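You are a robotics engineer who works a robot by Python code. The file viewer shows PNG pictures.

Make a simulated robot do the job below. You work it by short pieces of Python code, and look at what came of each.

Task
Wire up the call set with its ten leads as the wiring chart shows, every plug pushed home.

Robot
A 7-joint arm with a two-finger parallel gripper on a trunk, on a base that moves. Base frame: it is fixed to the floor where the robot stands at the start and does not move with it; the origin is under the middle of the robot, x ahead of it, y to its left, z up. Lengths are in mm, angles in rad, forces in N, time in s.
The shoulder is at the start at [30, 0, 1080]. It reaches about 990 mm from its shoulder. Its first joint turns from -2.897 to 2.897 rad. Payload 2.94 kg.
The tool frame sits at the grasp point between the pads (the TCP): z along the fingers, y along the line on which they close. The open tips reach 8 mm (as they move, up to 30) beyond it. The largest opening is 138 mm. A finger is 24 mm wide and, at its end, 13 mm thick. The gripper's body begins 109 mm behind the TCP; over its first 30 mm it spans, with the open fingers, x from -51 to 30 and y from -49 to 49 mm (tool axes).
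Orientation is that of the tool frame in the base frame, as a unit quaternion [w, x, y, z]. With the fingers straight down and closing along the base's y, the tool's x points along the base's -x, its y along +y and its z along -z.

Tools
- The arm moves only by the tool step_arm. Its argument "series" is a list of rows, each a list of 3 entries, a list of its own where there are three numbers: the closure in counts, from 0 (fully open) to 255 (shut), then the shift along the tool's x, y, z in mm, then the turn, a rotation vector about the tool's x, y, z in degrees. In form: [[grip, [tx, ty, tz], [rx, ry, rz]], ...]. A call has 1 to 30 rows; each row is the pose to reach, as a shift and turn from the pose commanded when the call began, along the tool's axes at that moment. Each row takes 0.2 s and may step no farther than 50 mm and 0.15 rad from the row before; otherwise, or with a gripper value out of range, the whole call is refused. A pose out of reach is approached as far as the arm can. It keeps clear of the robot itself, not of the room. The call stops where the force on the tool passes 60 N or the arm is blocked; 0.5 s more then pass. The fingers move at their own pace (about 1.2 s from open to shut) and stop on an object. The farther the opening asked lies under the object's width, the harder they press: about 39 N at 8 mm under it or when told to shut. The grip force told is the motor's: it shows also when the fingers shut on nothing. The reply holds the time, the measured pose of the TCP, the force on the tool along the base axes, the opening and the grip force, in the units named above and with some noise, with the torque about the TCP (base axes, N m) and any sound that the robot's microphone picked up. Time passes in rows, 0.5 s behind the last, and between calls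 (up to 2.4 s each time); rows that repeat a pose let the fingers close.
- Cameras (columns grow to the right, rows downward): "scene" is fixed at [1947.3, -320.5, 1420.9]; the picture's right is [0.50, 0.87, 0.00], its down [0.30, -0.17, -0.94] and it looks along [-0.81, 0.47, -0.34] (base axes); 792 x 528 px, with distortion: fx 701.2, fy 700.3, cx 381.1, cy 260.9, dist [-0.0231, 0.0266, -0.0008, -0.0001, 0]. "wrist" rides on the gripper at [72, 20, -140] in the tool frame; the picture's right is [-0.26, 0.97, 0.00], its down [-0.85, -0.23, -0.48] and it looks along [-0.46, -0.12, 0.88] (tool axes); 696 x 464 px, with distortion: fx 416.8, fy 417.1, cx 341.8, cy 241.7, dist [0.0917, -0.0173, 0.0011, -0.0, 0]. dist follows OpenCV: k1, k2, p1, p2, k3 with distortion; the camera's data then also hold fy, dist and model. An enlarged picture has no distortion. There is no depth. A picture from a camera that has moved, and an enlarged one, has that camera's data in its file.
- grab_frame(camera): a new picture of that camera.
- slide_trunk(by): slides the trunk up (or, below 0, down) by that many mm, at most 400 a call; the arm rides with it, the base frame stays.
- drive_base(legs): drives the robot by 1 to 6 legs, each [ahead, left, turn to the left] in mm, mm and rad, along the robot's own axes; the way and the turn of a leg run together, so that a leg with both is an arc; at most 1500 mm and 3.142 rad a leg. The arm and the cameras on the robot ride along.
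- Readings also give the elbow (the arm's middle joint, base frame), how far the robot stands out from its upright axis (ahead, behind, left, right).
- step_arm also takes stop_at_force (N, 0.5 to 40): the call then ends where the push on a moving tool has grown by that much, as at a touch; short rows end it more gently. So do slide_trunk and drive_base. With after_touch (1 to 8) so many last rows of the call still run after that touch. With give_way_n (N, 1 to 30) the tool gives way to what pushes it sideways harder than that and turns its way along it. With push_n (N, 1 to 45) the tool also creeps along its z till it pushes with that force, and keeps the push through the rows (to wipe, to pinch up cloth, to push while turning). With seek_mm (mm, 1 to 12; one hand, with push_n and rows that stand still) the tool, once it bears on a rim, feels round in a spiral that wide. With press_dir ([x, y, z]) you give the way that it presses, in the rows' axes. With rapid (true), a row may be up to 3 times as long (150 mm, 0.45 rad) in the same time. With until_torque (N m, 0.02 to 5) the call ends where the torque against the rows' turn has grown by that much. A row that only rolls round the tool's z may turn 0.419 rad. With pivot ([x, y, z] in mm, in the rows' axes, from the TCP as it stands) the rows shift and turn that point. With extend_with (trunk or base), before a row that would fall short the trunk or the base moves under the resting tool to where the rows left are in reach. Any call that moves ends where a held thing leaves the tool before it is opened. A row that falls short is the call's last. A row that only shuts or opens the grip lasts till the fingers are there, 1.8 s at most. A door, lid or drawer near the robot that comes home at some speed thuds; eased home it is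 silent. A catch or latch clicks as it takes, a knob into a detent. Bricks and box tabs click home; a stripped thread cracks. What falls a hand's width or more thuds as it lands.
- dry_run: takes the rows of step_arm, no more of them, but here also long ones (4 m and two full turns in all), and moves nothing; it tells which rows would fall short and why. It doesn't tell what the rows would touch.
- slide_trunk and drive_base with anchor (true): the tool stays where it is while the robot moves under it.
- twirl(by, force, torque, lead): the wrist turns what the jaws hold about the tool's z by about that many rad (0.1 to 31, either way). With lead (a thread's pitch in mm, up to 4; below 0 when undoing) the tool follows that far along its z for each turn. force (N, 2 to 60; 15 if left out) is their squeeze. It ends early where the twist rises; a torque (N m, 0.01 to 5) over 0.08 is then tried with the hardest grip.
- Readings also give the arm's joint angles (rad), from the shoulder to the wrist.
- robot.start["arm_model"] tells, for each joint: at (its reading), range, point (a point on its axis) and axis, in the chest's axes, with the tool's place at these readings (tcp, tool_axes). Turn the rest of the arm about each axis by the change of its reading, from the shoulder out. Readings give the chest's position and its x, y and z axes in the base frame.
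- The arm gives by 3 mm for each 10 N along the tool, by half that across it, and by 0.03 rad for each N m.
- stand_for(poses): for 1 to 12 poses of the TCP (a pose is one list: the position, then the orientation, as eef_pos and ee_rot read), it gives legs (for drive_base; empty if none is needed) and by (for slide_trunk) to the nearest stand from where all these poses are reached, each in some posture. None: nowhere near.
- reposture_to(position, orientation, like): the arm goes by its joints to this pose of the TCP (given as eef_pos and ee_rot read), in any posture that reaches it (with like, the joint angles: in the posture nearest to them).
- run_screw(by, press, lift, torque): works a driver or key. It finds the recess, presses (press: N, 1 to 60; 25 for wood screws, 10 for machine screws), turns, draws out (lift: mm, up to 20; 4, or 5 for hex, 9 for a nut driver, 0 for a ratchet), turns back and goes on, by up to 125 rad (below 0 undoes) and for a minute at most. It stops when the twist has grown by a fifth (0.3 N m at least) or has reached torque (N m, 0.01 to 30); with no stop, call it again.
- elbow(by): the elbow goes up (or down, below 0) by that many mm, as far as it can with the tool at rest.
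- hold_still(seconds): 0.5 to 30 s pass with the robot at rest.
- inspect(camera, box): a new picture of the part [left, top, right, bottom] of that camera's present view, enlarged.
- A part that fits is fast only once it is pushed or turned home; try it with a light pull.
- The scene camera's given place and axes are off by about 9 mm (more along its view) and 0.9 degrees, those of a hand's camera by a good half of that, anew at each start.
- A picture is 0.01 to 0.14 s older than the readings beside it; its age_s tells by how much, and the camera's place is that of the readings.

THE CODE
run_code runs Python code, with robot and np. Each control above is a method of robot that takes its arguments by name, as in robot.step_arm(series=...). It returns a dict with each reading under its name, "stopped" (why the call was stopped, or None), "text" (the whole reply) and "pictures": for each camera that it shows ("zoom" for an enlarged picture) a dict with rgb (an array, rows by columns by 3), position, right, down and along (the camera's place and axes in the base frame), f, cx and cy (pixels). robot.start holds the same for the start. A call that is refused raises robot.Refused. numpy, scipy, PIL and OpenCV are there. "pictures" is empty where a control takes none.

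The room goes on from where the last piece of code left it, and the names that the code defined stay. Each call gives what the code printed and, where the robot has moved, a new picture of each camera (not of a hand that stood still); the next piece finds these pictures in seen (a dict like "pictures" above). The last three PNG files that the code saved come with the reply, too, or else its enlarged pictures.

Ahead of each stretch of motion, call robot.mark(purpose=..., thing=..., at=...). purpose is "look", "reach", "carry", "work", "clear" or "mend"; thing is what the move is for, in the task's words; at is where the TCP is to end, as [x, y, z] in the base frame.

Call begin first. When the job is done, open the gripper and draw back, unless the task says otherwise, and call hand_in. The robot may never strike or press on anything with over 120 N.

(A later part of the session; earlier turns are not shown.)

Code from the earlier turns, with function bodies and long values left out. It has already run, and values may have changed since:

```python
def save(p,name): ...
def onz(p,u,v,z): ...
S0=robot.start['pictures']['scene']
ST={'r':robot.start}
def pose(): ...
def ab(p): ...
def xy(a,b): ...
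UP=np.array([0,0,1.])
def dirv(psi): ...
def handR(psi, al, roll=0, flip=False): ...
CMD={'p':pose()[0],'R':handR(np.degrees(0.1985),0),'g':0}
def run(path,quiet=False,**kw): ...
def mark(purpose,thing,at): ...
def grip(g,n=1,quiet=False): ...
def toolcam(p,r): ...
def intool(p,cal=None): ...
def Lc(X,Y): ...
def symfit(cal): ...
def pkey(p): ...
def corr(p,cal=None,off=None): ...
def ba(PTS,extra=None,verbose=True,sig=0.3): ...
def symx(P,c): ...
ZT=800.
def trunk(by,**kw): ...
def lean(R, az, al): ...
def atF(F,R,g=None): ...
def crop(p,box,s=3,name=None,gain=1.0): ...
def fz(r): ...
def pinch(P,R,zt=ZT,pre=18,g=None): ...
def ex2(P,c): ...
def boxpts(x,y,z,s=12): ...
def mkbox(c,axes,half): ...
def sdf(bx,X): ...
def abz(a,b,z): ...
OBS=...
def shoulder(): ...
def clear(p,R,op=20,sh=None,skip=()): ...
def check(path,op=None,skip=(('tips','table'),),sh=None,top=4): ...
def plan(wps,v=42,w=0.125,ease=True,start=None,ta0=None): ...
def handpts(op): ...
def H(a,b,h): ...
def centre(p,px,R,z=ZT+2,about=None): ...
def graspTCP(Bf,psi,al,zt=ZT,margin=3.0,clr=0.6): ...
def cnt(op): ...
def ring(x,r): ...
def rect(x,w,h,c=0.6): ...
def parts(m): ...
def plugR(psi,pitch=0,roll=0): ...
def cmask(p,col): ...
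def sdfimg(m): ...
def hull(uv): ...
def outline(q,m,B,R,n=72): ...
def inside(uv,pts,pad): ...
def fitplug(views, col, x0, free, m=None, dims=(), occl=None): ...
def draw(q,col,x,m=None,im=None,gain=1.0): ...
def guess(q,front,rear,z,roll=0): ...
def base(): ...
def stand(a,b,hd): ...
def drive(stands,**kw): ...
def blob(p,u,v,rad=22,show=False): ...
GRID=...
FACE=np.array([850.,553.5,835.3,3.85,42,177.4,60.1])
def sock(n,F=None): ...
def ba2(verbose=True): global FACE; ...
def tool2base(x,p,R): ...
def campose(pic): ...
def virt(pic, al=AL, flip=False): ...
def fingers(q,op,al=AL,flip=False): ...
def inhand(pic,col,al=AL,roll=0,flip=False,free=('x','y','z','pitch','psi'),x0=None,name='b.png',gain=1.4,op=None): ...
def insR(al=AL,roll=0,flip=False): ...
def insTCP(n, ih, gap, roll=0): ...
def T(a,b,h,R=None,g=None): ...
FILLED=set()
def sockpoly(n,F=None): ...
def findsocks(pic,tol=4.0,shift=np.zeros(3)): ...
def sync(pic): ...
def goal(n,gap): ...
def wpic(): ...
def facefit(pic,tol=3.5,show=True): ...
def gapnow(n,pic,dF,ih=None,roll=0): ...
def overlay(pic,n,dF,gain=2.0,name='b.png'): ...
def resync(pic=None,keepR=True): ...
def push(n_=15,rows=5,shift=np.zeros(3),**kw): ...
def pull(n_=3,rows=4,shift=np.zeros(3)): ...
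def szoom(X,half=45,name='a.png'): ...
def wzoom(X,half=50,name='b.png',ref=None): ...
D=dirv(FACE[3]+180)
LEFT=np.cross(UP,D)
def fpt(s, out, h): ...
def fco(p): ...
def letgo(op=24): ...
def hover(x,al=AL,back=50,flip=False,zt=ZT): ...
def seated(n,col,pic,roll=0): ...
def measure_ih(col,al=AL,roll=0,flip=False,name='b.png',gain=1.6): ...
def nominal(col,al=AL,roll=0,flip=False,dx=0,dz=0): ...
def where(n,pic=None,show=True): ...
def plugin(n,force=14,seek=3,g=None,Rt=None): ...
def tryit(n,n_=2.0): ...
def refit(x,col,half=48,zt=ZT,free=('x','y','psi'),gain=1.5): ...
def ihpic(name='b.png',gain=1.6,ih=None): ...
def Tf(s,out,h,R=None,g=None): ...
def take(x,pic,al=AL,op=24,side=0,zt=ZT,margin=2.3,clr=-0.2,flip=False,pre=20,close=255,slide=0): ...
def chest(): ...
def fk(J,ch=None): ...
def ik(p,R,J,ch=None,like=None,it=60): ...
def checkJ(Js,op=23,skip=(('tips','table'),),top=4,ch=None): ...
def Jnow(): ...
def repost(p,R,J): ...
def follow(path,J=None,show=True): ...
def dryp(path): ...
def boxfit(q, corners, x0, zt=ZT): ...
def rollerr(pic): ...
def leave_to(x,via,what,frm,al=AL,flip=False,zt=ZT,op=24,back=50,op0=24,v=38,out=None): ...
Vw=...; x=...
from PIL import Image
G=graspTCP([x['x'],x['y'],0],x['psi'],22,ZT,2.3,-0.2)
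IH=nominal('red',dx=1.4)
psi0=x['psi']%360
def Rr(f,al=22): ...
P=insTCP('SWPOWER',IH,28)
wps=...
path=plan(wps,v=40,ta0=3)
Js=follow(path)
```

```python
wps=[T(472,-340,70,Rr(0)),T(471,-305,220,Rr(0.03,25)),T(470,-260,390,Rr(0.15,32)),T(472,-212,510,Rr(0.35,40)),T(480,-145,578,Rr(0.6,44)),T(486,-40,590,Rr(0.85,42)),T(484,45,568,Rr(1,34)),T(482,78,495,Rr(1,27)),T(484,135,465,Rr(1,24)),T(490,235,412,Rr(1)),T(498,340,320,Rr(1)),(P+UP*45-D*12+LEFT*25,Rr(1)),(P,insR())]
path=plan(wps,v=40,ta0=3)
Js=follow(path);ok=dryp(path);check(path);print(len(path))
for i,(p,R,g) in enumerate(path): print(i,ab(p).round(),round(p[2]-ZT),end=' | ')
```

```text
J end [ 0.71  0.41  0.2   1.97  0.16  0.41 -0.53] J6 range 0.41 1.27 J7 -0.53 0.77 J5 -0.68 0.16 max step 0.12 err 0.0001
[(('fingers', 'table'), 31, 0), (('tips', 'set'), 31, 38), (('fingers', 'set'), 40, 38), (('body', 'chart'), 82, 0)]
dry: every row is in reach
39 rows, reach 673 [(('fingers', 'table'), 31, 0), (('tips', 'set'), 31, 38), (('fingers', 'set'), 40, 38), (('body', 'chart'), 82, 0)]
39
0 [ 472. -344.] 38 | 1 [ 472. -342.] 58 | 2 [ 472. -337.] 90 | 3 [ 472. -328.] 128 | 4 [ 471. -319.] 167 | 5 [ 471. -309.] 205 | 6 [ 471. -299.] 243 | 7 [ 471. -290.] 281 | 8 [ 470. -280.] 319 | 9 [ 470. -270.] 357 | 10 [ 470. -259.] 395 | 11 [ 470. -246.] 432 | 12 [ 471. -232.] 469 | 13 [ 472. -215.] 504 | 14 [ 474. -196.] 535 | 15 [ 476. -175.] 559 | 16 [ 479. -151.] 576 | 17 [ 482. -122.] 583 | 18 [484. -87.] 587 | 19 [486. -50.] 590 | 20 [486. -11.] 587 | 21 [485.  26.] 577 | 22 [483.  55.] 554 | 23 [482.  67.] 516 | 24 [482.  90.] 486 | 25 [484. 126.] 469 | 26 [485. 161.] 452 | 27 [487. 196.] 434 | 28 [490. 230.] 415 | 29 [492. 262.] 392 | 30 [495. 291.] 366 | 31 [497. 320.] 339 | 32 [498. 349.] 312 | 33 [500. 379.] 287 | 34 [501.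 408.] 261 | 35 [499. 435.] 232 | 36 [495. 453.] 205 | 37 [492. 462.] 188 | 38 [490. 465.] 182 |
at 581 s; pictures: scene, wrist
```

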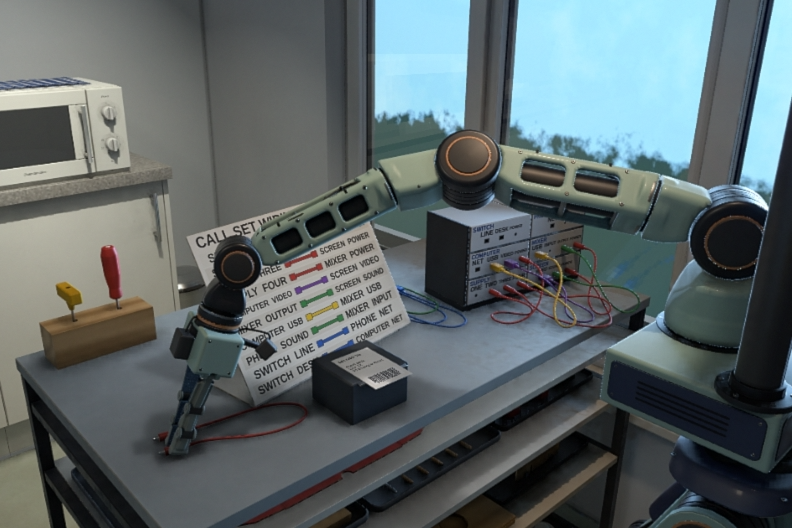

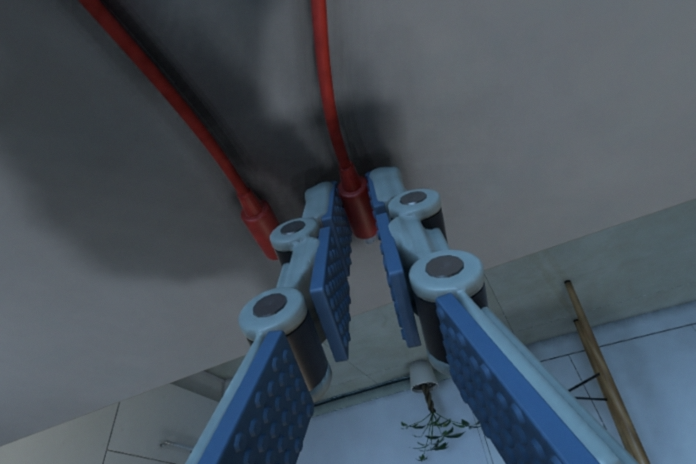

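```python
mark('carry','red lead, first plug to SWITCH POWER',P)
r=run(plan(wps[:5],v=40,ta0=3))
```

```text
t 585.6 pos [1012.4, 59.3, 1377.1] q [0.122, 0.878, 0.297, -0.354] F [-0.1, 0.5, -0.5] open 12.5 gf 38.0 stop None
   J [-0.063, 0.201, 0.819, 1.302, -0.482, 1.0, 0.49] base [1445.9, 528.2, -2.93] chest z 1145.7 elbow [1332.5, 473.5, 1492.2]
   extra {"joints allow a turn about the tool's z of": [2.618, -3.84]}
   rows 19 resid [ 0.61  1.8  -0.9 ] [-0.18 -0.14 -0.07]
at 586 s; pictures: scene, wrist
```

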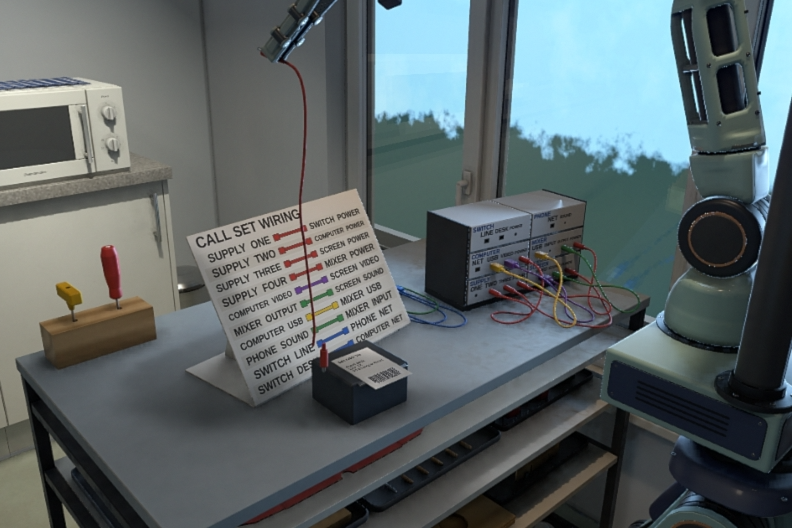

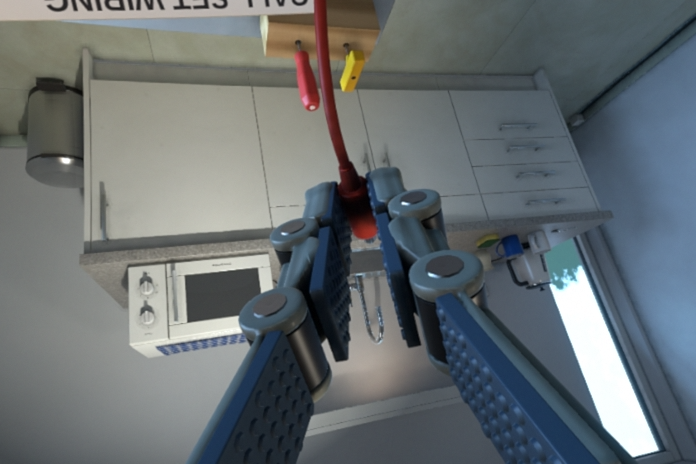

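```python
p=robot.inspect(camera='scene',box=[280,310,400,390])['pictures']['zoom'];save(p,'a.png')
q=corr(S0)
for h in (60,75,90,100): print(h,ab(onz(q,325,368,ZT+h)).round())
print(ab(pose()[0]))
```

```text
60 [499. -97.]
75 [ 521. -114.]
90 [ 543. -130.]
100 [ 557. -141.]
[ 480.95 -143.35]
at 589 s; pictures: a.png
```

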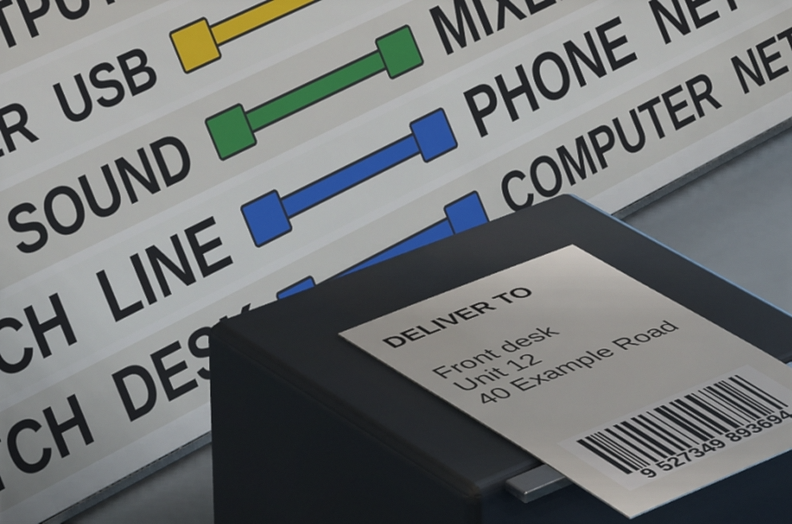

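```python
r1=robot.grab_frame(camera='scene');save(r1['pictures']['scene'],'a.png')
r2=robot.grab_frame(camera='scene');save(r2['pictures']['scene'],'b.png')
```

```text
at 593 s; pictures: a.png, b.png
```

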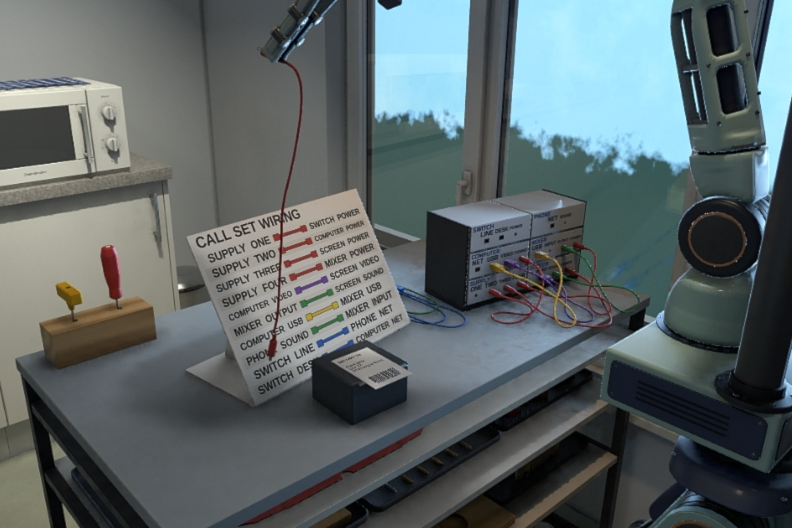

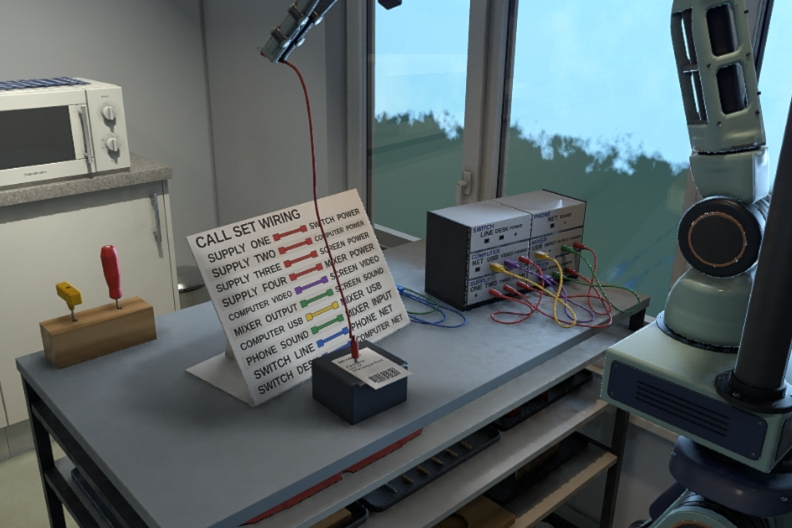

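```python
def plugpos(p,box=(230,325,400,385)):
    m=cmask(p,'red')[box[1]:box[3],box[0]:box[2]]
    v,u=np.nonzero(m)
    if len(v)<5: return None
    k=v>v.max()-12
    return round(u[k].mean()+box[0],1),v.max()+box[1]
for i in range(24):
    r=robot.grab_frame(camera='scene');p=r['pictures']['scene'];print(r.get('t'),plugpos(p),end=' | ')
```

```text
None (np.float64(356.7), np.int64(357)) | None (np.float64(282.9), np.int64(356)) | None (np.float64(320.5), np.int64(341)) | None (np.float64(341.1), np.int64(368)) | None (np.float64(274.7), np.int64(336)) | None (np.float64(356.0), np.int64(357)) | None (np.float64(302.7), np.int64(362)) | None (np.float64(295.0), np.int64(336)) | None (np.float64(363.4), np.int64(366)) | None (np.float64(272.7), np.int64(341)) | None (np.float64(339.8), np.int64(353)) | None (np.float64(336.1), np.int64(368)) | None None | None (np.float64(378.3), np.int64(363)) | None (np.float64(286.5), np.int64(350)) | None (np.float64(319.8), np.int64(348)) | None (np.float64(382.7), np.int64(365)) | None (np.float64(366.8), np.int64(365)) | None (np.float64(354.4), np.int64(364)) | None (np.float64(344.9), np.int64(362)) | None (np.float64(339.1), np.int64(361)) | None (np.float64(334.1), np.int64(360)) | None (np.float64(329.5), np.int64(359)) | None (np.float64(326.1), np.int64(358)) |
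at 609 s; pictures: none, as the robot has not moved
```

```python
for i in range(3):
    r=robot.grab_frame(camera='scene');p=r['pictures']['scene'];print(plugpos(p),end=' | ')
save(p,'a.png')
```

```text
(np.float64(318.2), np.int64(355)) | (np.float64(318.2), np.int64(355)) | (np.float64(318.3), np.int64(355)) |
at 611 s; pictures: a.png
```

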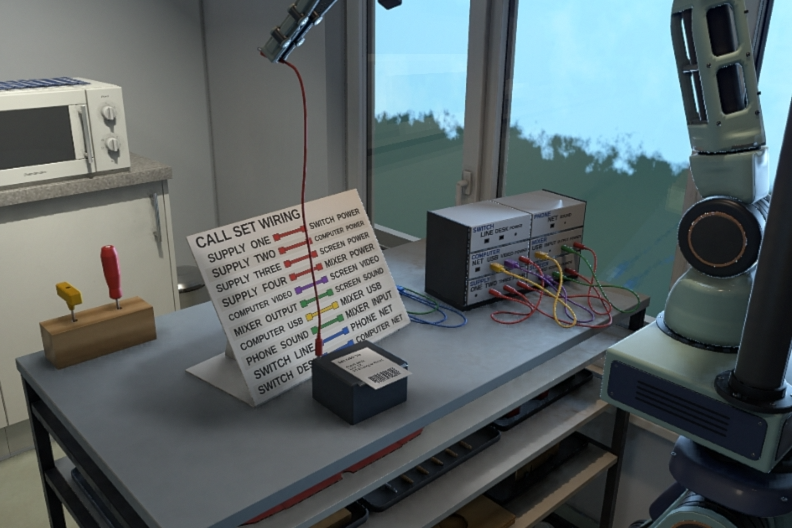

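```python
wps2=[T(486,-40,590,Rr(0.85,42)),T(484,45,570,Rr(1,34)),T(482,92,500,Rr(1,27)),T(484,145,465,Rr(1,24)),T(490,240,410,Rr(1)),T(498,342,318,Rr(1)),(P+UP*45-D*12+LEFT*25,Rr(1)),(P,insR())]
path=plan(wps2,v=38,ta0=6);print(len(path));Js=follow(path)
if dryp(path):
    r=run(path)
    g,pic=where('SWPOWER');print(rollerr(pic))
```

```text
27
J end [ 0.72  0.41  0.21  1.97  0.15  0.41 -0.52] J6 range 0.41 1.28 J7 -0.52 0.77 J5 -0.51 0.15 max step 0.1 err 0.0
[(('tips', 'set'), 31, 26), (('fingers', 'set'), 40, 26), (('body', 'set'), 114, 26), (('fingers', 'table'), 175, 26)]
dry: every row is in reach
t 616.7 pos [902.2, 658.4, 977.3] q [0.009, 0.981, 0.032, -0.191] F [-0.4, 0.2, 0.6] open 12.5 gf 39.4 stop None
   J [0.745, 0.419, 0.237, 1.981, 0.145, 0.401, -0.524] base [1445.9, 528.2, -2.93] chest z 1145.7 elbow [1262.0, 605.9, 1464.2]
   extra {"joints allow a turn about the tool's z of": [4.363, -3.491]}
   rows 27 resid [ 1.65  1.55 -4.61] [-0.31  0.02 -0.11]
face shift (in,left,up) [-0.94  0.36 -0.65] ['ONE', 'CNET', 'LINE', 'MINPUT', 'PNET', 'PSOUND'] max px 0.35
gap,left,up [28.43 -2.2  -4.19]
[-0.35  0.06 -0.13]
at 617 s; pictures: scene, wrist
```

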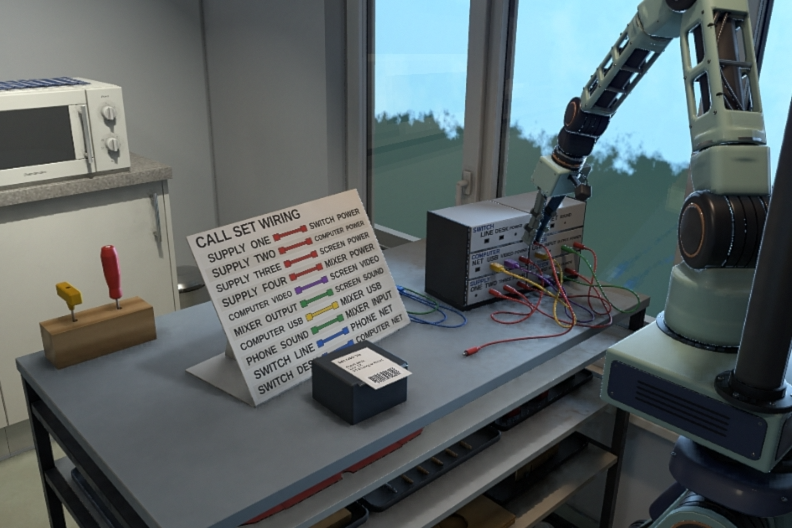

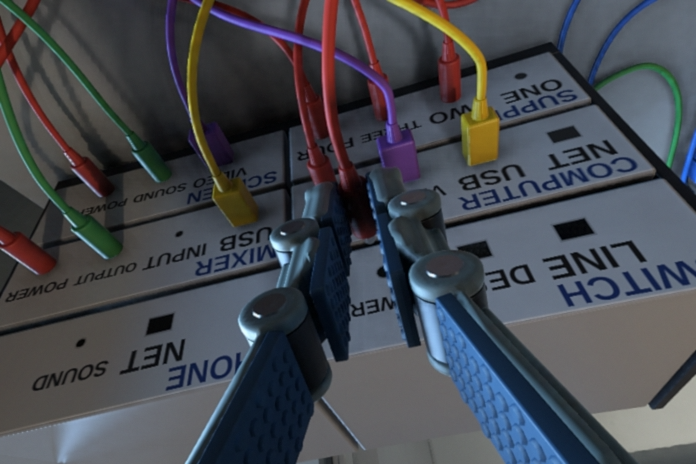

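```python
g,pic=where('SWPOWER');print(campose(pic)[0]-CMD['p'],rollerr(pic));ihpic('b.png')
```

```text
face shift (in,left,up) [-0.95  0.36 -0.64] ['ONE', 'CNET', 'LINE', 'MINPUT', 'PNET', 'PSOUND'] max px 0.36
gap,left,up [28.42 -2.2  -4.2 ]
[ 1.27  2.03 -4.88] [-0.35  0.06 -0.13]
at 617 s; pictures: b.png
```

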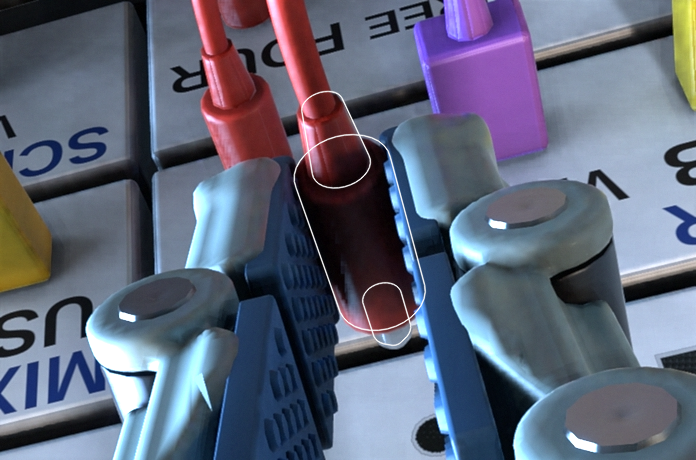

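```python
CMD['R']=campose(pic)[1];CMD['p']=campose(pic)[0]
r,g=plugin('SWPOWER',g=g,force=14,Rt=insR())
if 'snap' in r['text'] or g[0]<2.5:
    r,g=tryit('SWPOWER')
```

```text
t 621.3 F [2.9, 0.0, 2.2] ['heard: snap', 'stopped in row 5: it sank and bears again, or is held from two sides; the commanded pose is now the measured one']
gap,left,up [0.88 0.1  0.02]
pull: F [-2.8, -1.2, -0.6] [-1.7, -0.29, 1.0] None
gap,left,up [ 1.02  0.13 -0.07]
at 622 s; pictures: scene, wrist
```

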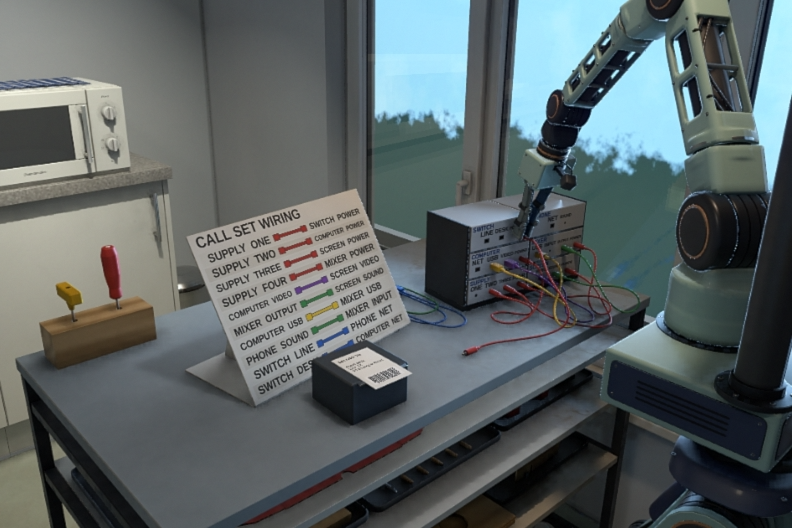

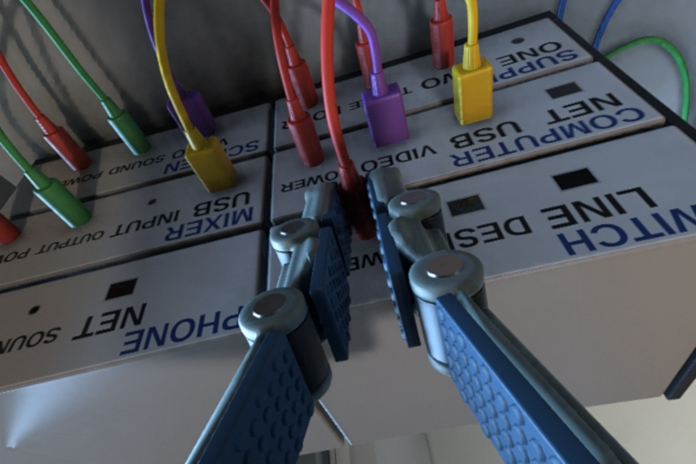

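```python
FILLED.add('SWPOWER')
X=onz(corr(S0),471,351,806);print(ab(X))
V=szoom(X,22,'a.png')
V2=szoom(fpt(120,90,70),70,'b.png')
```

```text
[550.13 210.08]
at 622 s; pictures: a.png, b.png
```

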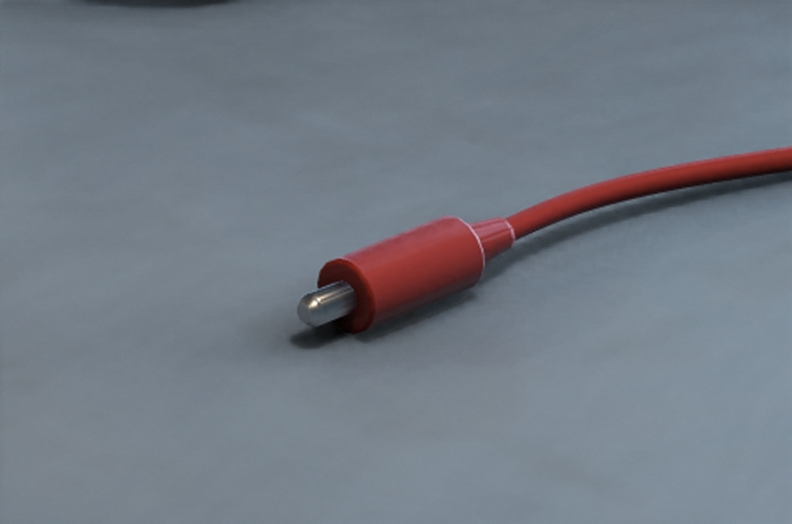

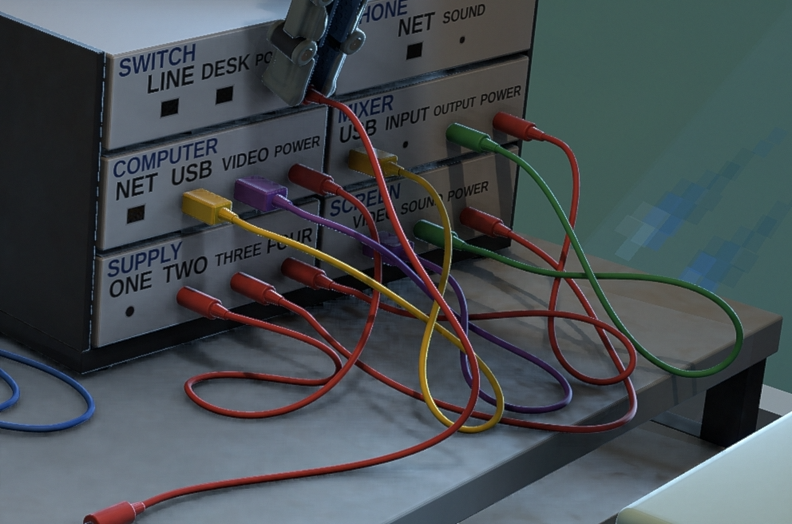

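```python
q=corr(V);x=guess(q,(347,296),(462,252),806.1);x,_=fitplug([q],'red',x,['x','y','psi'])
print(ab([x['x'],x['y']]))
hv,Rg,G=hover(x)
psi1=x['psi']%360
via=[(fpt(70,85,215),handR(184+(psi1-184)*0.2,22)),(H(535,320,160),handR(184+(psi1-184)*0.7,22))]
r=leave_to(x,via,'red lead, second plug','SWITCH POWER')
if r: x,Vw=refit(x,'red')
```

```text
red {'x': 1011.5, 'y': 405.5, 'z': 806.1, 'psi': -81.7, 'pitch': 0.0, 'roll': 0.0} {} median err 0.22, inliers 62%
[548.99 196.13]
J end [ 0.71  0.81  0.57  2.04 -0.06  0.46 -1.72] J6 range 0.46 0.64 J7 -1.74 -0.43 J5 -0.06 0.3 max step 0.18 err 0.0
[(('tips', 'set'), 11, 0), (('fingers', 'set'), 18, 0), (('fingers', 'table'), 25, 17), (('body', 'set'), 89, 17)]
dry: every row is in reach
t 626.8 pos [1006.0, 438.6, 883.6] q [0.148, 0.642, 0.742, -0.123] F [-0.3, -0.2, 0.4] open 22.7 gf 0.1 stop None
   J [0.766, 0.696, 0.623, 2.046, -0.012, 0.578, -1.74] base [1445.9, 528.2, -2.93] chest z 1145.7 elbow [1192.4, 641.0, 1407.1]
   extra {"joints allow a turn about the tool's z of": [5.585, -2.094]}
   rows 17 resid [-0.69 -0.09  3.07] [-0.12 -0.45  0.07]
red {'x': 1011.1, 'y': 409.3, 'z': 806.1, 'psi': -81.8, 'pitch': 0.0, 'roll': 0.0} {} median err 0.15, inliers 100%
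at 627 s; pictures: scene, wrist, b.png
```

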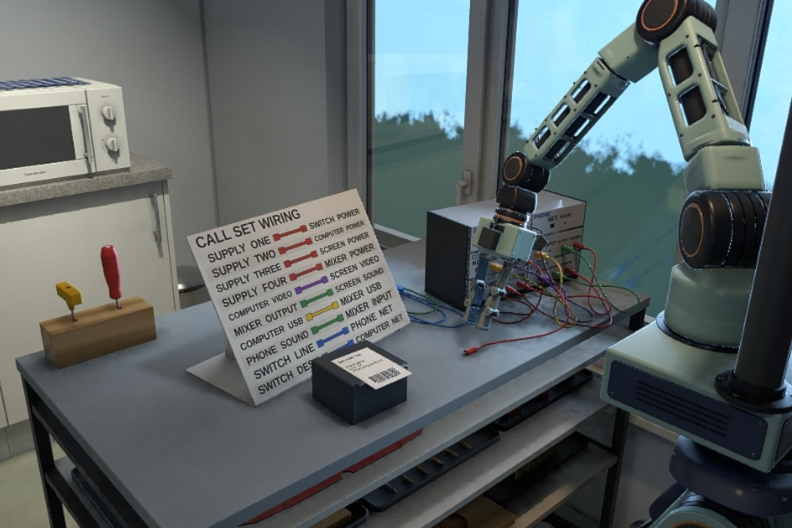

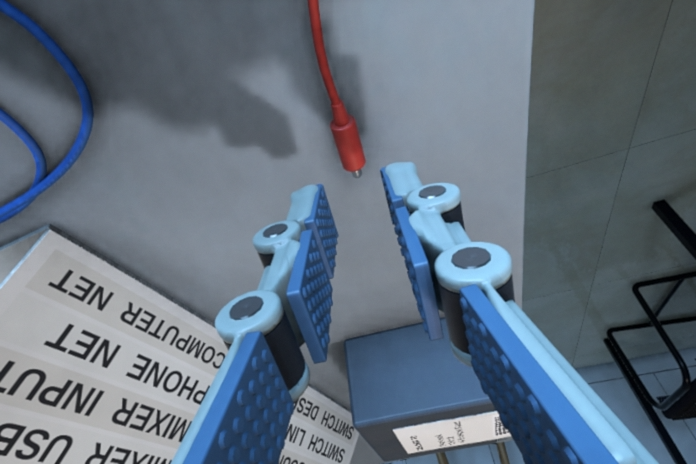

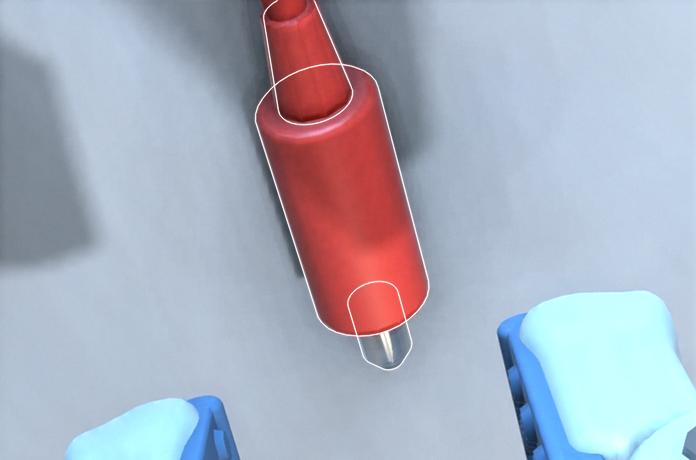

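```python
CMD['R']=campose(Vw)[1]
r=take(x,Vw,op=24); IH=nominal('red',dx=0.6)
assert 11<r['opening']<14
psi0=x['psi']%360
P=insTCP('ONE',IH,28);print(ab(P),P[2]-ZT)
p0=CMD['p'].copy()
wps=[(p0+UP*25,Rr(0.02)),T(535,262,85,Rr(0.4)),T(505,330,85,Rr(0.88)),(P,insR())]
path=plan(wps,v=30);Js=follow(path)
if dryp(path):
    mark('carry','red lead, second plug to SUPPLY ONE',P)
    r=run(path);g,pic=where('ONE');print(rollerr(pic));ihpic('b.png')
```

```text
down [ 0.63 -0.15 -0.05] [1.1, 0.2, 1.2] 22.7
gripped: opening 12.5 force [0.16, 0.26, 0.46]
[475.63 360.54] 61.97837311937565
J end [ 0.35  0.62  0.05  2.1   0.61  0.05 -0.77] J6 range 0.05 0.49 J7 -1.73 -0.77 J5 -0.05 0.61 max step 0.1 err 0.0
[(('tips', 'set'), 31, 15), (('fingers', 'table'), 32, 0), (('fingers', 'set'), 39, 15), (('body', 'set'), 46, 15)]
dry: every row is in reach
t 633.1 pos [907.1, 552.4, 860.8] q [0.005, 0.981, 0.032, -0.193] F [0.1, 0.7, -0.1] open 12.5 gf 39.3 stop None
   J [0.354, 0.62, 0.065, 2.105, 0.59, 0.04, -0.75] base [1445.9, 528.2, -2.93] chest z 1145.7 elbow [1182.1, 554.0, 1416.4]
   extra {"joints allow a turn about the tool's z of": [4.538, -4.189]}
   rows 16 resid [ 0.19  0.35 -1.18] [ 0.13  0.26 -0.2 ]
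face shift (in,left,up) [-1.7   0.15 -0.5 ] ['ONE', 'CNET'] max px 0.58
gap,left,up [26.81 -0.45 -0.33]
[ 0.19  0.38 -0.13]
at 633 s; pictures: scene, wrist, b.png
```

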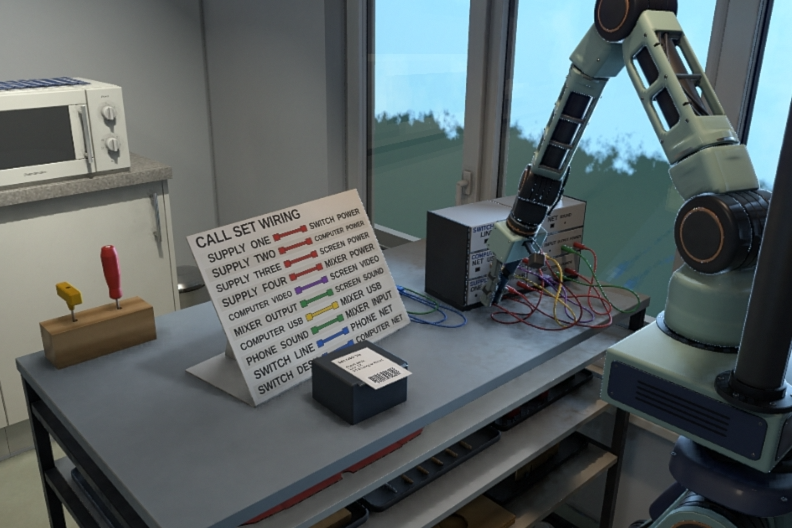

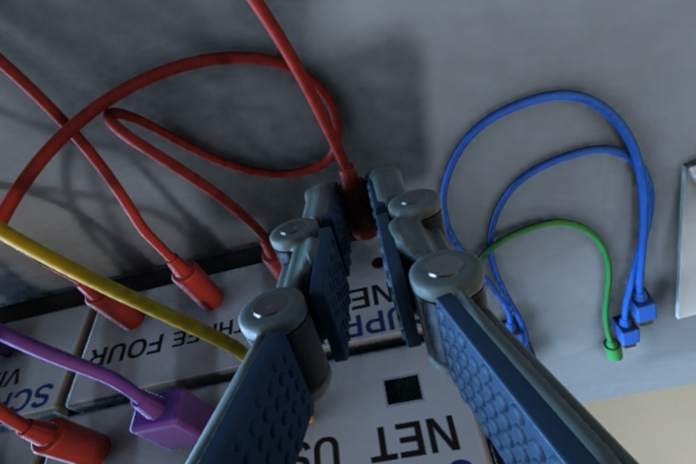

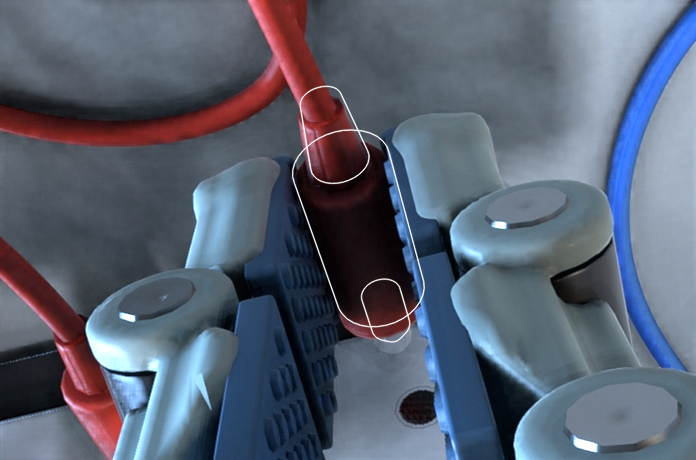

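```python
IH=nominal('red',dx=2.2)
g,pic=where('ONE')
CMD['R']=campose(pic)[1];CMD['p']=campose(pic)[0]
Js=follow(plan([(CMD['p']+D*g[0],insR())],v=6))
r,g=plugin('ONE',g=g,force=14,Rt=insR())
print(ST['r']['joint angles'] if 'joint angles' in ST['r'] else Jnow())
if 'snap' in r['text'] or g[0]<2.5:
    r,g=tryit('ONE')
```

```text
face shift (in,left,up) [-1.77  0.15 -0.48] ['ONE', 'CNET'] max px 0.62
gap,left,up [25.14 -0.46 -0.34]
J end [ 0.28  0.66 -0.01  2.01  0.59  0.11 -0.73] J6 range 0.04 0.11 J7 -0.75 -0.73 J5 0.59 0.59 max step 0.02 err 0.0001
[(('tips', 'set'), 6, 6), (('fingers', 'set'), 14, 6), (('body', 'set'), 22, 6), (('fingers', 'table'), 54, 0)]
t 637.8 F [2.7, 0.4, 1.9] ['heard: snap', 'stopped in row 5: it sank and bears again, or is held from two sides; the commanded pose is now the measured one']
too few sockets ['CNET']
gap,left,up [ 0.02 -1.23  0.47]
[0.171, 0.67, -0.14, 1.951, 0.559, 0.241, -0.649]
pull: F [-2.2, -0.5, -0.6] [-2.39, -0.22, -0.44] None
too few sockets ['CNET']
gap,left,up [ 1.26 -0.47 -0.12]
at 639 s; pictures: scene, wrist
```

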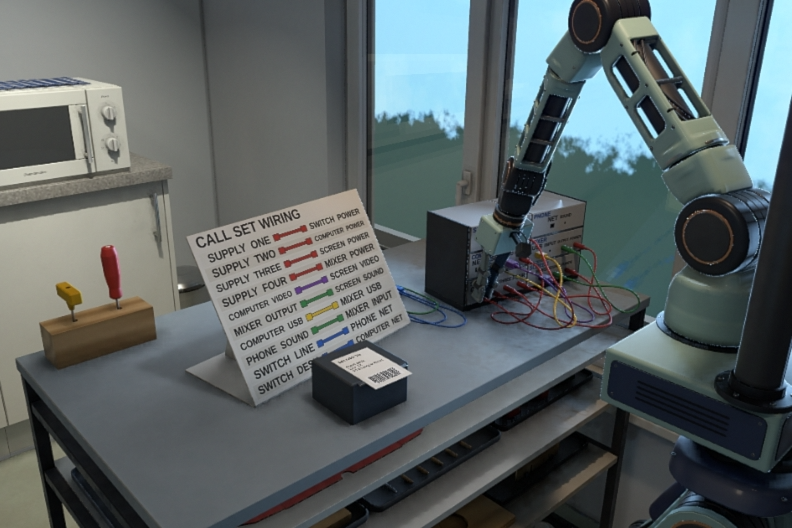

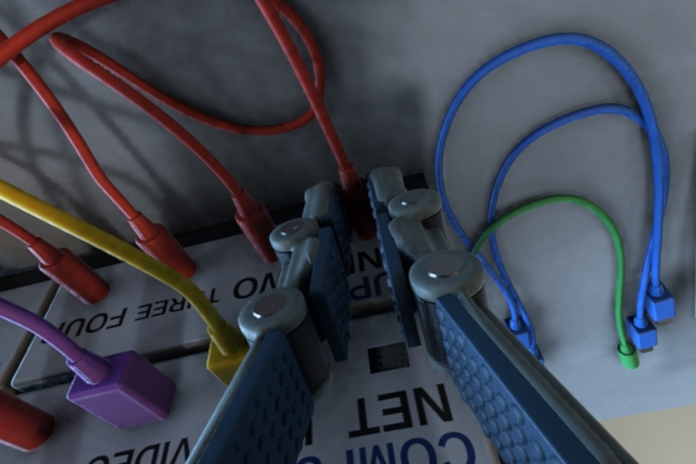

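```python
FILLED.add('ONE')
Z1=robot.inspect(camera='wrist',box=[560,270,690,385])['pictures']['zoom']
Z2=robot.inspect(camera='wrist',box=[420,20,695,260])['pictures']['zoom']
Z3=robot.inspect(camera='wrist',box=[440,220,600,380])['pictures']['zoom']
def bright(p,name,gain=1.7): Image.fromarray(np.clip(p['rgb'].astype(float)*gain,0,255).astype(np.uint8)).save(name)
bright(Z1,'a.png');bright(Z2,'b.png');bright(Z3,'c.png')
```

```text
at 639 s; pictures: a.png, b.png, c.png
```

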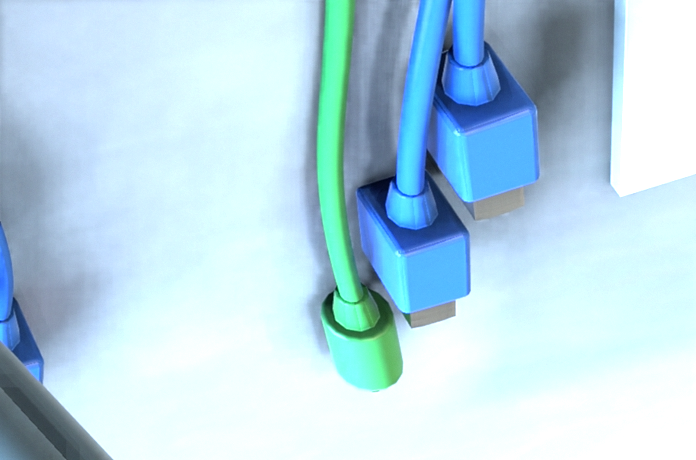

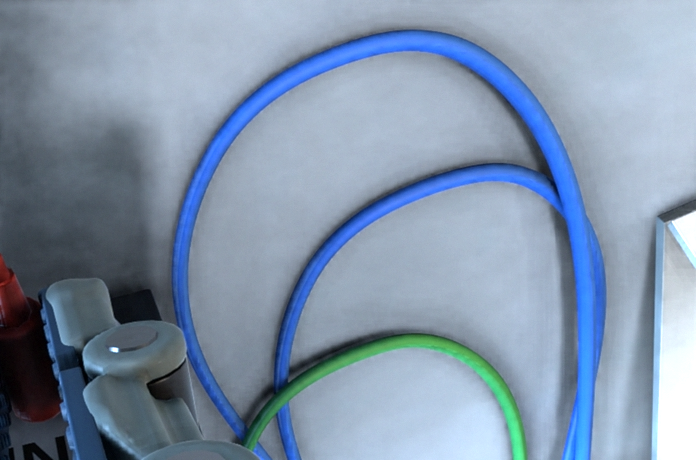

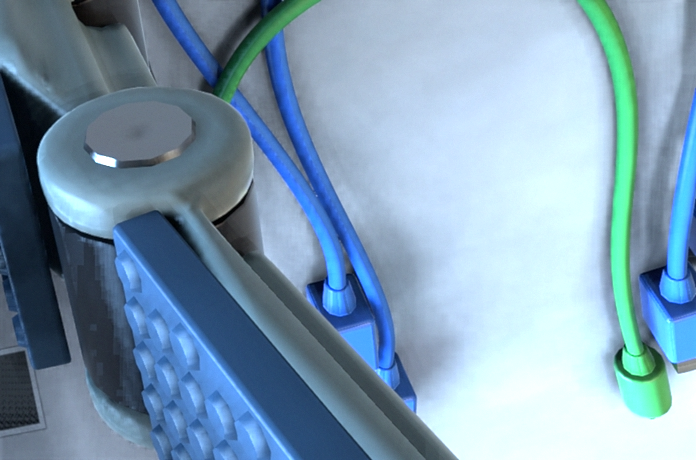

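```python
q=corr(Z1,off={})
xg=guess(q,(372,368),(352,310),806.1);print(xg,ab([xg['x'],xg['y']]))
xg,_=fitplug([q],'green',xg,['x','y','psi']);print(ab([xg['x'],xg['y']]))
# first guess of the other green plug
c=xy(132,320);x=dict(x=c[0],y=c[1],z=806.1,psi=191,pitch=0,roll=0)
for al in (26,28,30,33):
    hv,Rg,G=hover(x,al,70)
    print('al',al,ab(G).round(),ab(hv).round());check([(hv,Rg,cnt(24)),(G,Rg,cnt(24))])
resync();p=CMD['p'].copy();print(ab(p),p[2]-ZT)
al=30;hv,Rg,G=hover(x,al,70)
wps=[(p+UP*24-D*6,),T(440,318,105,handR(187,22)),T(385,285,125,handR(190,24)),T(280,295,125,handR(191,28)),(hv,Rg,cnt(24))]
path=plan(wps,v=38,start=(p,CMD['R'],cnt(20)));Js=follow(path+[(G,Rg,cnt(24))]);dryp(path+[(G,Rg,cnt(24))]);check(path);print(Js[:,5])
```

```text
{'x': np.float64(616.8585926779872), 'y': np.float64(358.7720071753673), 'z': 806.1, 'psi': np.float64(-156.97635322462253), 'pitch': 0, 'roll': 0} [152.92 228.84]
green {'x': 619.6, 'y': 360.4, 'z': 806.1, 'psi': -158.8, 'pitch': 0.0, 'roll': 0.0} {} median err 0.13, inliers 98%
[155.98 229.9 ]
al 26 [158. 320.] [173. 320.]
2 rows, reach 701 [(('neck', 'set'), 6, 1), (('body', 'set'), 23, 1), (('fingers', 'table'), 24, 1), (('cam', 'set'), 26, 0)]
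al 28 [158. 320.] [175. 320.]
2 rows, reach 693 [(('neck', 'set'), -1, 1), (('body', 'set'), 17, 1), (('fingers', 'table'), 24, 1), (('cam', 'set'), 25, 0)]
al 30 [159. 320.] [177. 320.]
2 rows, reach 684 [(('neck', 'set'), -5, 1), (('body', 'set'), 12, 1), (('arm', 'set'), 21, 1), (('fingers', 'table'), 23, 1)]
al 33 [160. 320.] [179. 320.]
2 rows, reach 672 [(('neck', 'set'), -6, 1), (('body', 'set'), 4, 1), (('arm', 'set'), 13, 1), (('fingers', 'table'), 22, 1)]
[450.17 364.36] 62.568270305126475
J end [ 0.04  1.33 -0.28  0.75  0.51  0.59 -0.38] J6 range 0.22 0.59 J7 -0.65 -0.38 J5 0.51 0.55 max step 0.19 err 0.0001
[(('neck', 'set'), -5, 12), (('body', 'set'), -3, 9), (('fingers', 'set'), 1, 3), (('tips', 'set'), 1, 2)]
dry: every row is in reach
12 rows, reach 663 [(('body', 'set'), -3, 9), (('tips', 'set'), 1, 2), (('fingers', 'set'), 3, 3), (('cam', 'set'), 24, 11)]
[0.24 0.27 0.22 0.25 0.3  0.32 0.35 0.4  0.46 0.52 0.57 0.59 0.59]
at 639 s; pictures: scene, wrist
```

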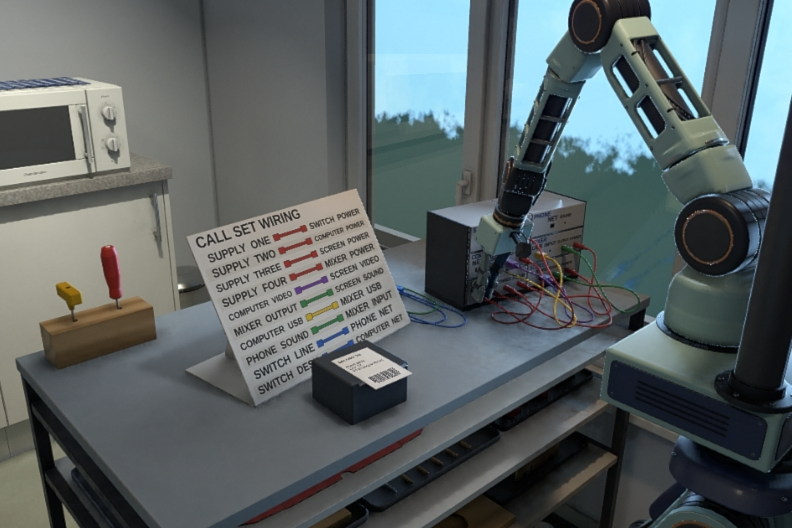

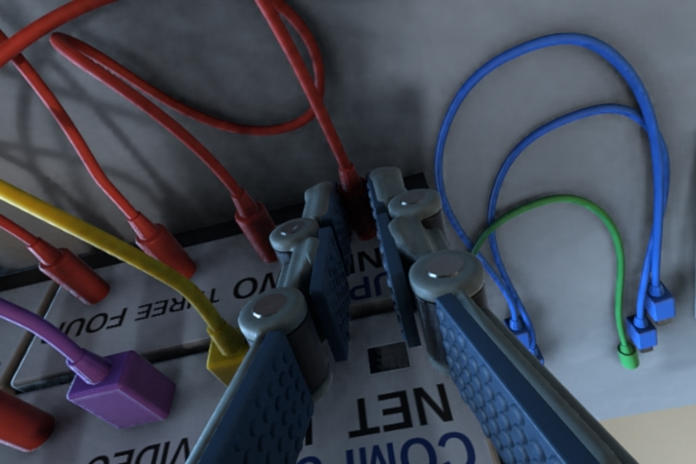

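```python
cB={(1,-1,1):(403,255),(1,1,1):(469,234),(0,-1,1):(411,313),(0,1,1):(469,292),(1,-1,0):(358,190),(1,1,0):(425,173),(0,-1,0):(361,251)}
cA={(1,-1,1):(464,134),(1,1,1):(535,108),(0,-1,1):(467,202),(0,1,1):(539,178),(1,1,0):(487,43)}
for c in (cB,cA):
    g0=guess(q,c[(0,1,1)],c[(1,1,1)],818);v=boxfit(q,c,g0);print(ab(v[:2]))
print(ab(np.array([xg['x'],xg['y'],0])-dirv(xg['psi'])*25.7))
for al in (18,22,26):
    hv,Rg,G=hover(xg,al,50)
    print('al',al,ab(G).round(),ab(hv).round());check([(hv,Rg,cnt(24)),(G,Rg,cnt(24))]);dryp([(hv,Rg,cnt(24)),(G,Rg,cnt(24))])
```

```text
x,y,psi,L,width,height [ 659.41  363.29 -161.46   24.61   11.11   13.92] rms 2.4
[195.52 224.81]
x,y,psi,L,width,height [ 698.47  364.59 -159.79   24.7    10.98   13.6 ] rms 1.0
[234.05 218.31]
[181.31 234.24]
al 18 [178. 234.] [186. 235.]
2 rows, reach 710 [(('body', 'chart'), -4, 0), (('cam', 'chart'), 2, 1), (('arm', 'chart'), 5, 1), (('neck', 'chart'), 8, 0)]
dry: every row is in reach
al 22 [180. 234.] [189. 236.]
2 rows, reach 692 [(('body', 'chart'), -2, 0), (('cam', 'chart'), 3, 1), (('neck', 'chart'), 8, 1), (('arm', 'chart'), 15, 1)]
dry: every row is in reach
al 26 [181. 234.] [192. 236.]
2 rows, reach 674 [(('body', 'chart'), -4, 0), (('cam', 'chart'), 3, 1), (('neck', 'chart'), 9, 0), (('fingers', 'chart'), 19, 0)]
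dry: every row is in reach
at 639 s; pictures: scene, wrist
```

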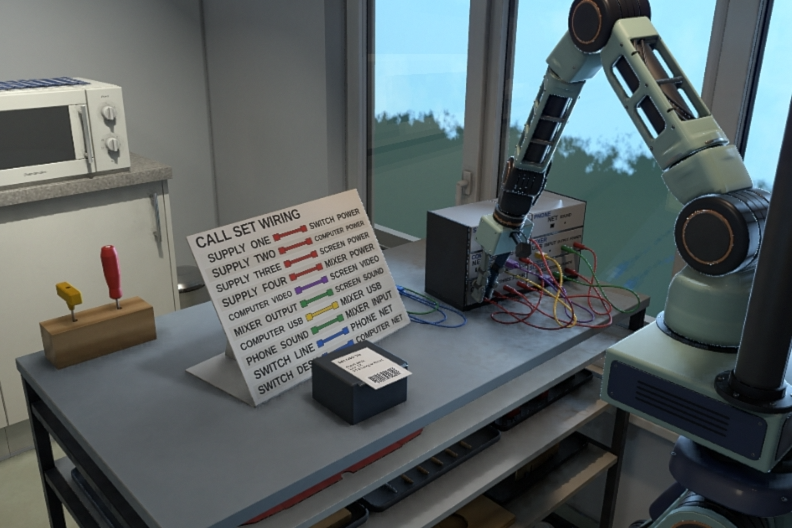

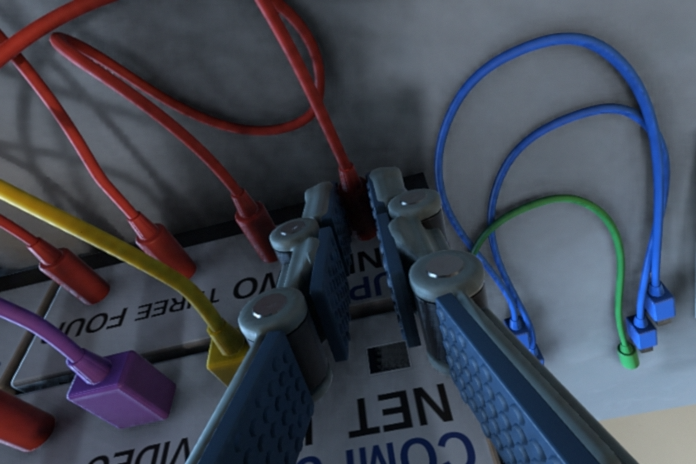

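```python
wps=[(p+UP*24-D*7,),T(452,325,98,handR(186,22)),T(420,285,115,handR(189,23)),T(320,281,120,handR(191,24)),T(205,295,98,handR(191,25),cnt(24))]
path=plan(wps,v=38,start=(p,CMD['R'],cnt(20)));Js=follow(path);ok=dryp(path);check(path,top=6);print(Js[:,5])
```

```text
J end [-0.04  1.1  -0.32  1.01  0.49  0.66 -0.36] J6 range 0.18 0.66 J7 -0.65 -0.36 J5 0.49 0.57 max step 0.19 err 0.0001
[(('body', 'set'), 8, 10), (('tips', 'set'), 9, 0), (('fingers', 'set'), 9, 3), (('fingers', 'chart'), 36, 6)]
dry: every row is in reach
11 rows, reach 652 [(('body', 'set'), 8, 10), (('tips', 'set'), 9, 0), (('fingers', 'set'), 12, 3), (('body', 'chart'), 37, 8), (('fingers', 'chart'), 38, 6), (('tips', 'chart'), 45, 5)]
[0.24 0.24 0.18 0.23 0.29 0.36 0.43 0.5  0.57 0.64 0.66]
at 639 s; pictures: scene, wrist
```

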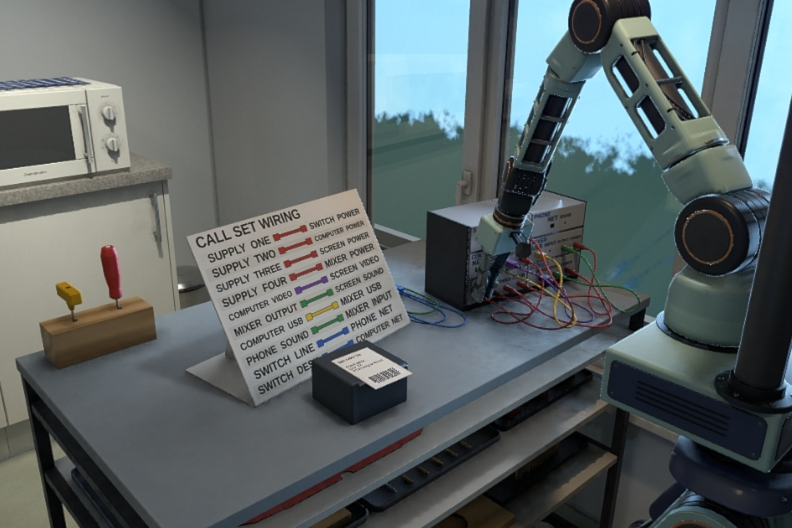

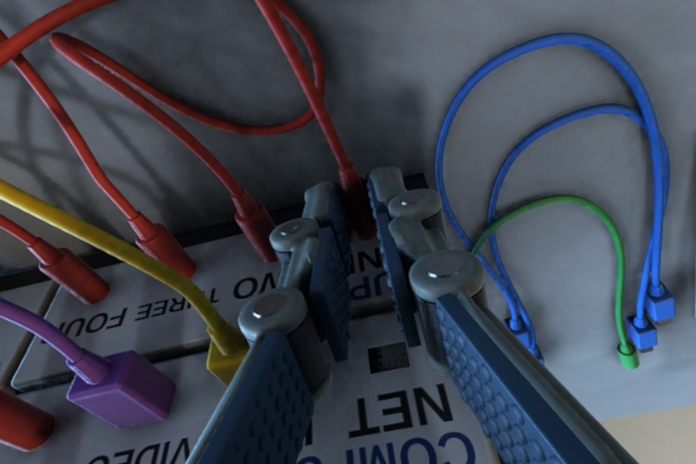

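```python
wps=[(p+UP*24-D*8,),T(457,325,98,handR(186,21)),T(425,278,115,handR(189,22)),T(320,271,122,handR(191,23)),T(205,283,105,handR(191,24),cnt(24))]
path=plan(wps,v=34,start=(p,CMD['R'],cnt(20)));Js=follow(path);ok=dryp(path);check(path,top=6)
if ok:
    mark('clear','plug in SUPPLY ONE',wps[0][0]);run([(p,CMD['R'],cnt(20))],quiet=True)
    mark('reach','green lead, first plug',H(165,318,34));r=run(path)
```

```text
J end [-0.06  1.09 -0.34  0.99  0.48  0.7  -0.32] J6 range 0.2 0.7 J7 -0.65 -0.32 J5 0.48 0.56 max step 0.16 err 0.0
[(('tips', 'set'), 8, 0), (('fingers', 'set'), 15, 3), (('body', 'set'), 16, 0), (('fingers', 'chart'), 26, 7)]
dry: every row is in reach
13 rows, reach 656 [(('tips', 'set'), 8, 0), (('fingers', 'set'), 15, 3), (('body', 'set'), 16, 0), (('body', 'chart'), 27, 10), (('fingers', 'chart'), 28, 9), (('tips', 'chart'), 36, 6)]
t 642.6 pos [658.6, 422.4, 905.9] q [0.02, 0.975, 0.091, -0.203] F [-0.4, -0.2, -0.5] open 22.7 gf 0.0 stop None
   J [-0.059, 1.093, -0.325, 0.983, 0.456, 0.71, -0.302] base [1445.9, 528.2, -2.93] chest z 1145.5 elbow [1093.9, 445.0, 1280.6]
   extra {"joints allow a turn about the tool's z of": [3.491, -3.316]}
   rows 13 resid [1.48 0.19 0.9 ] [-0.03 -0.48 -0.31]
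at 643 s; pictures: scene, wrist
```

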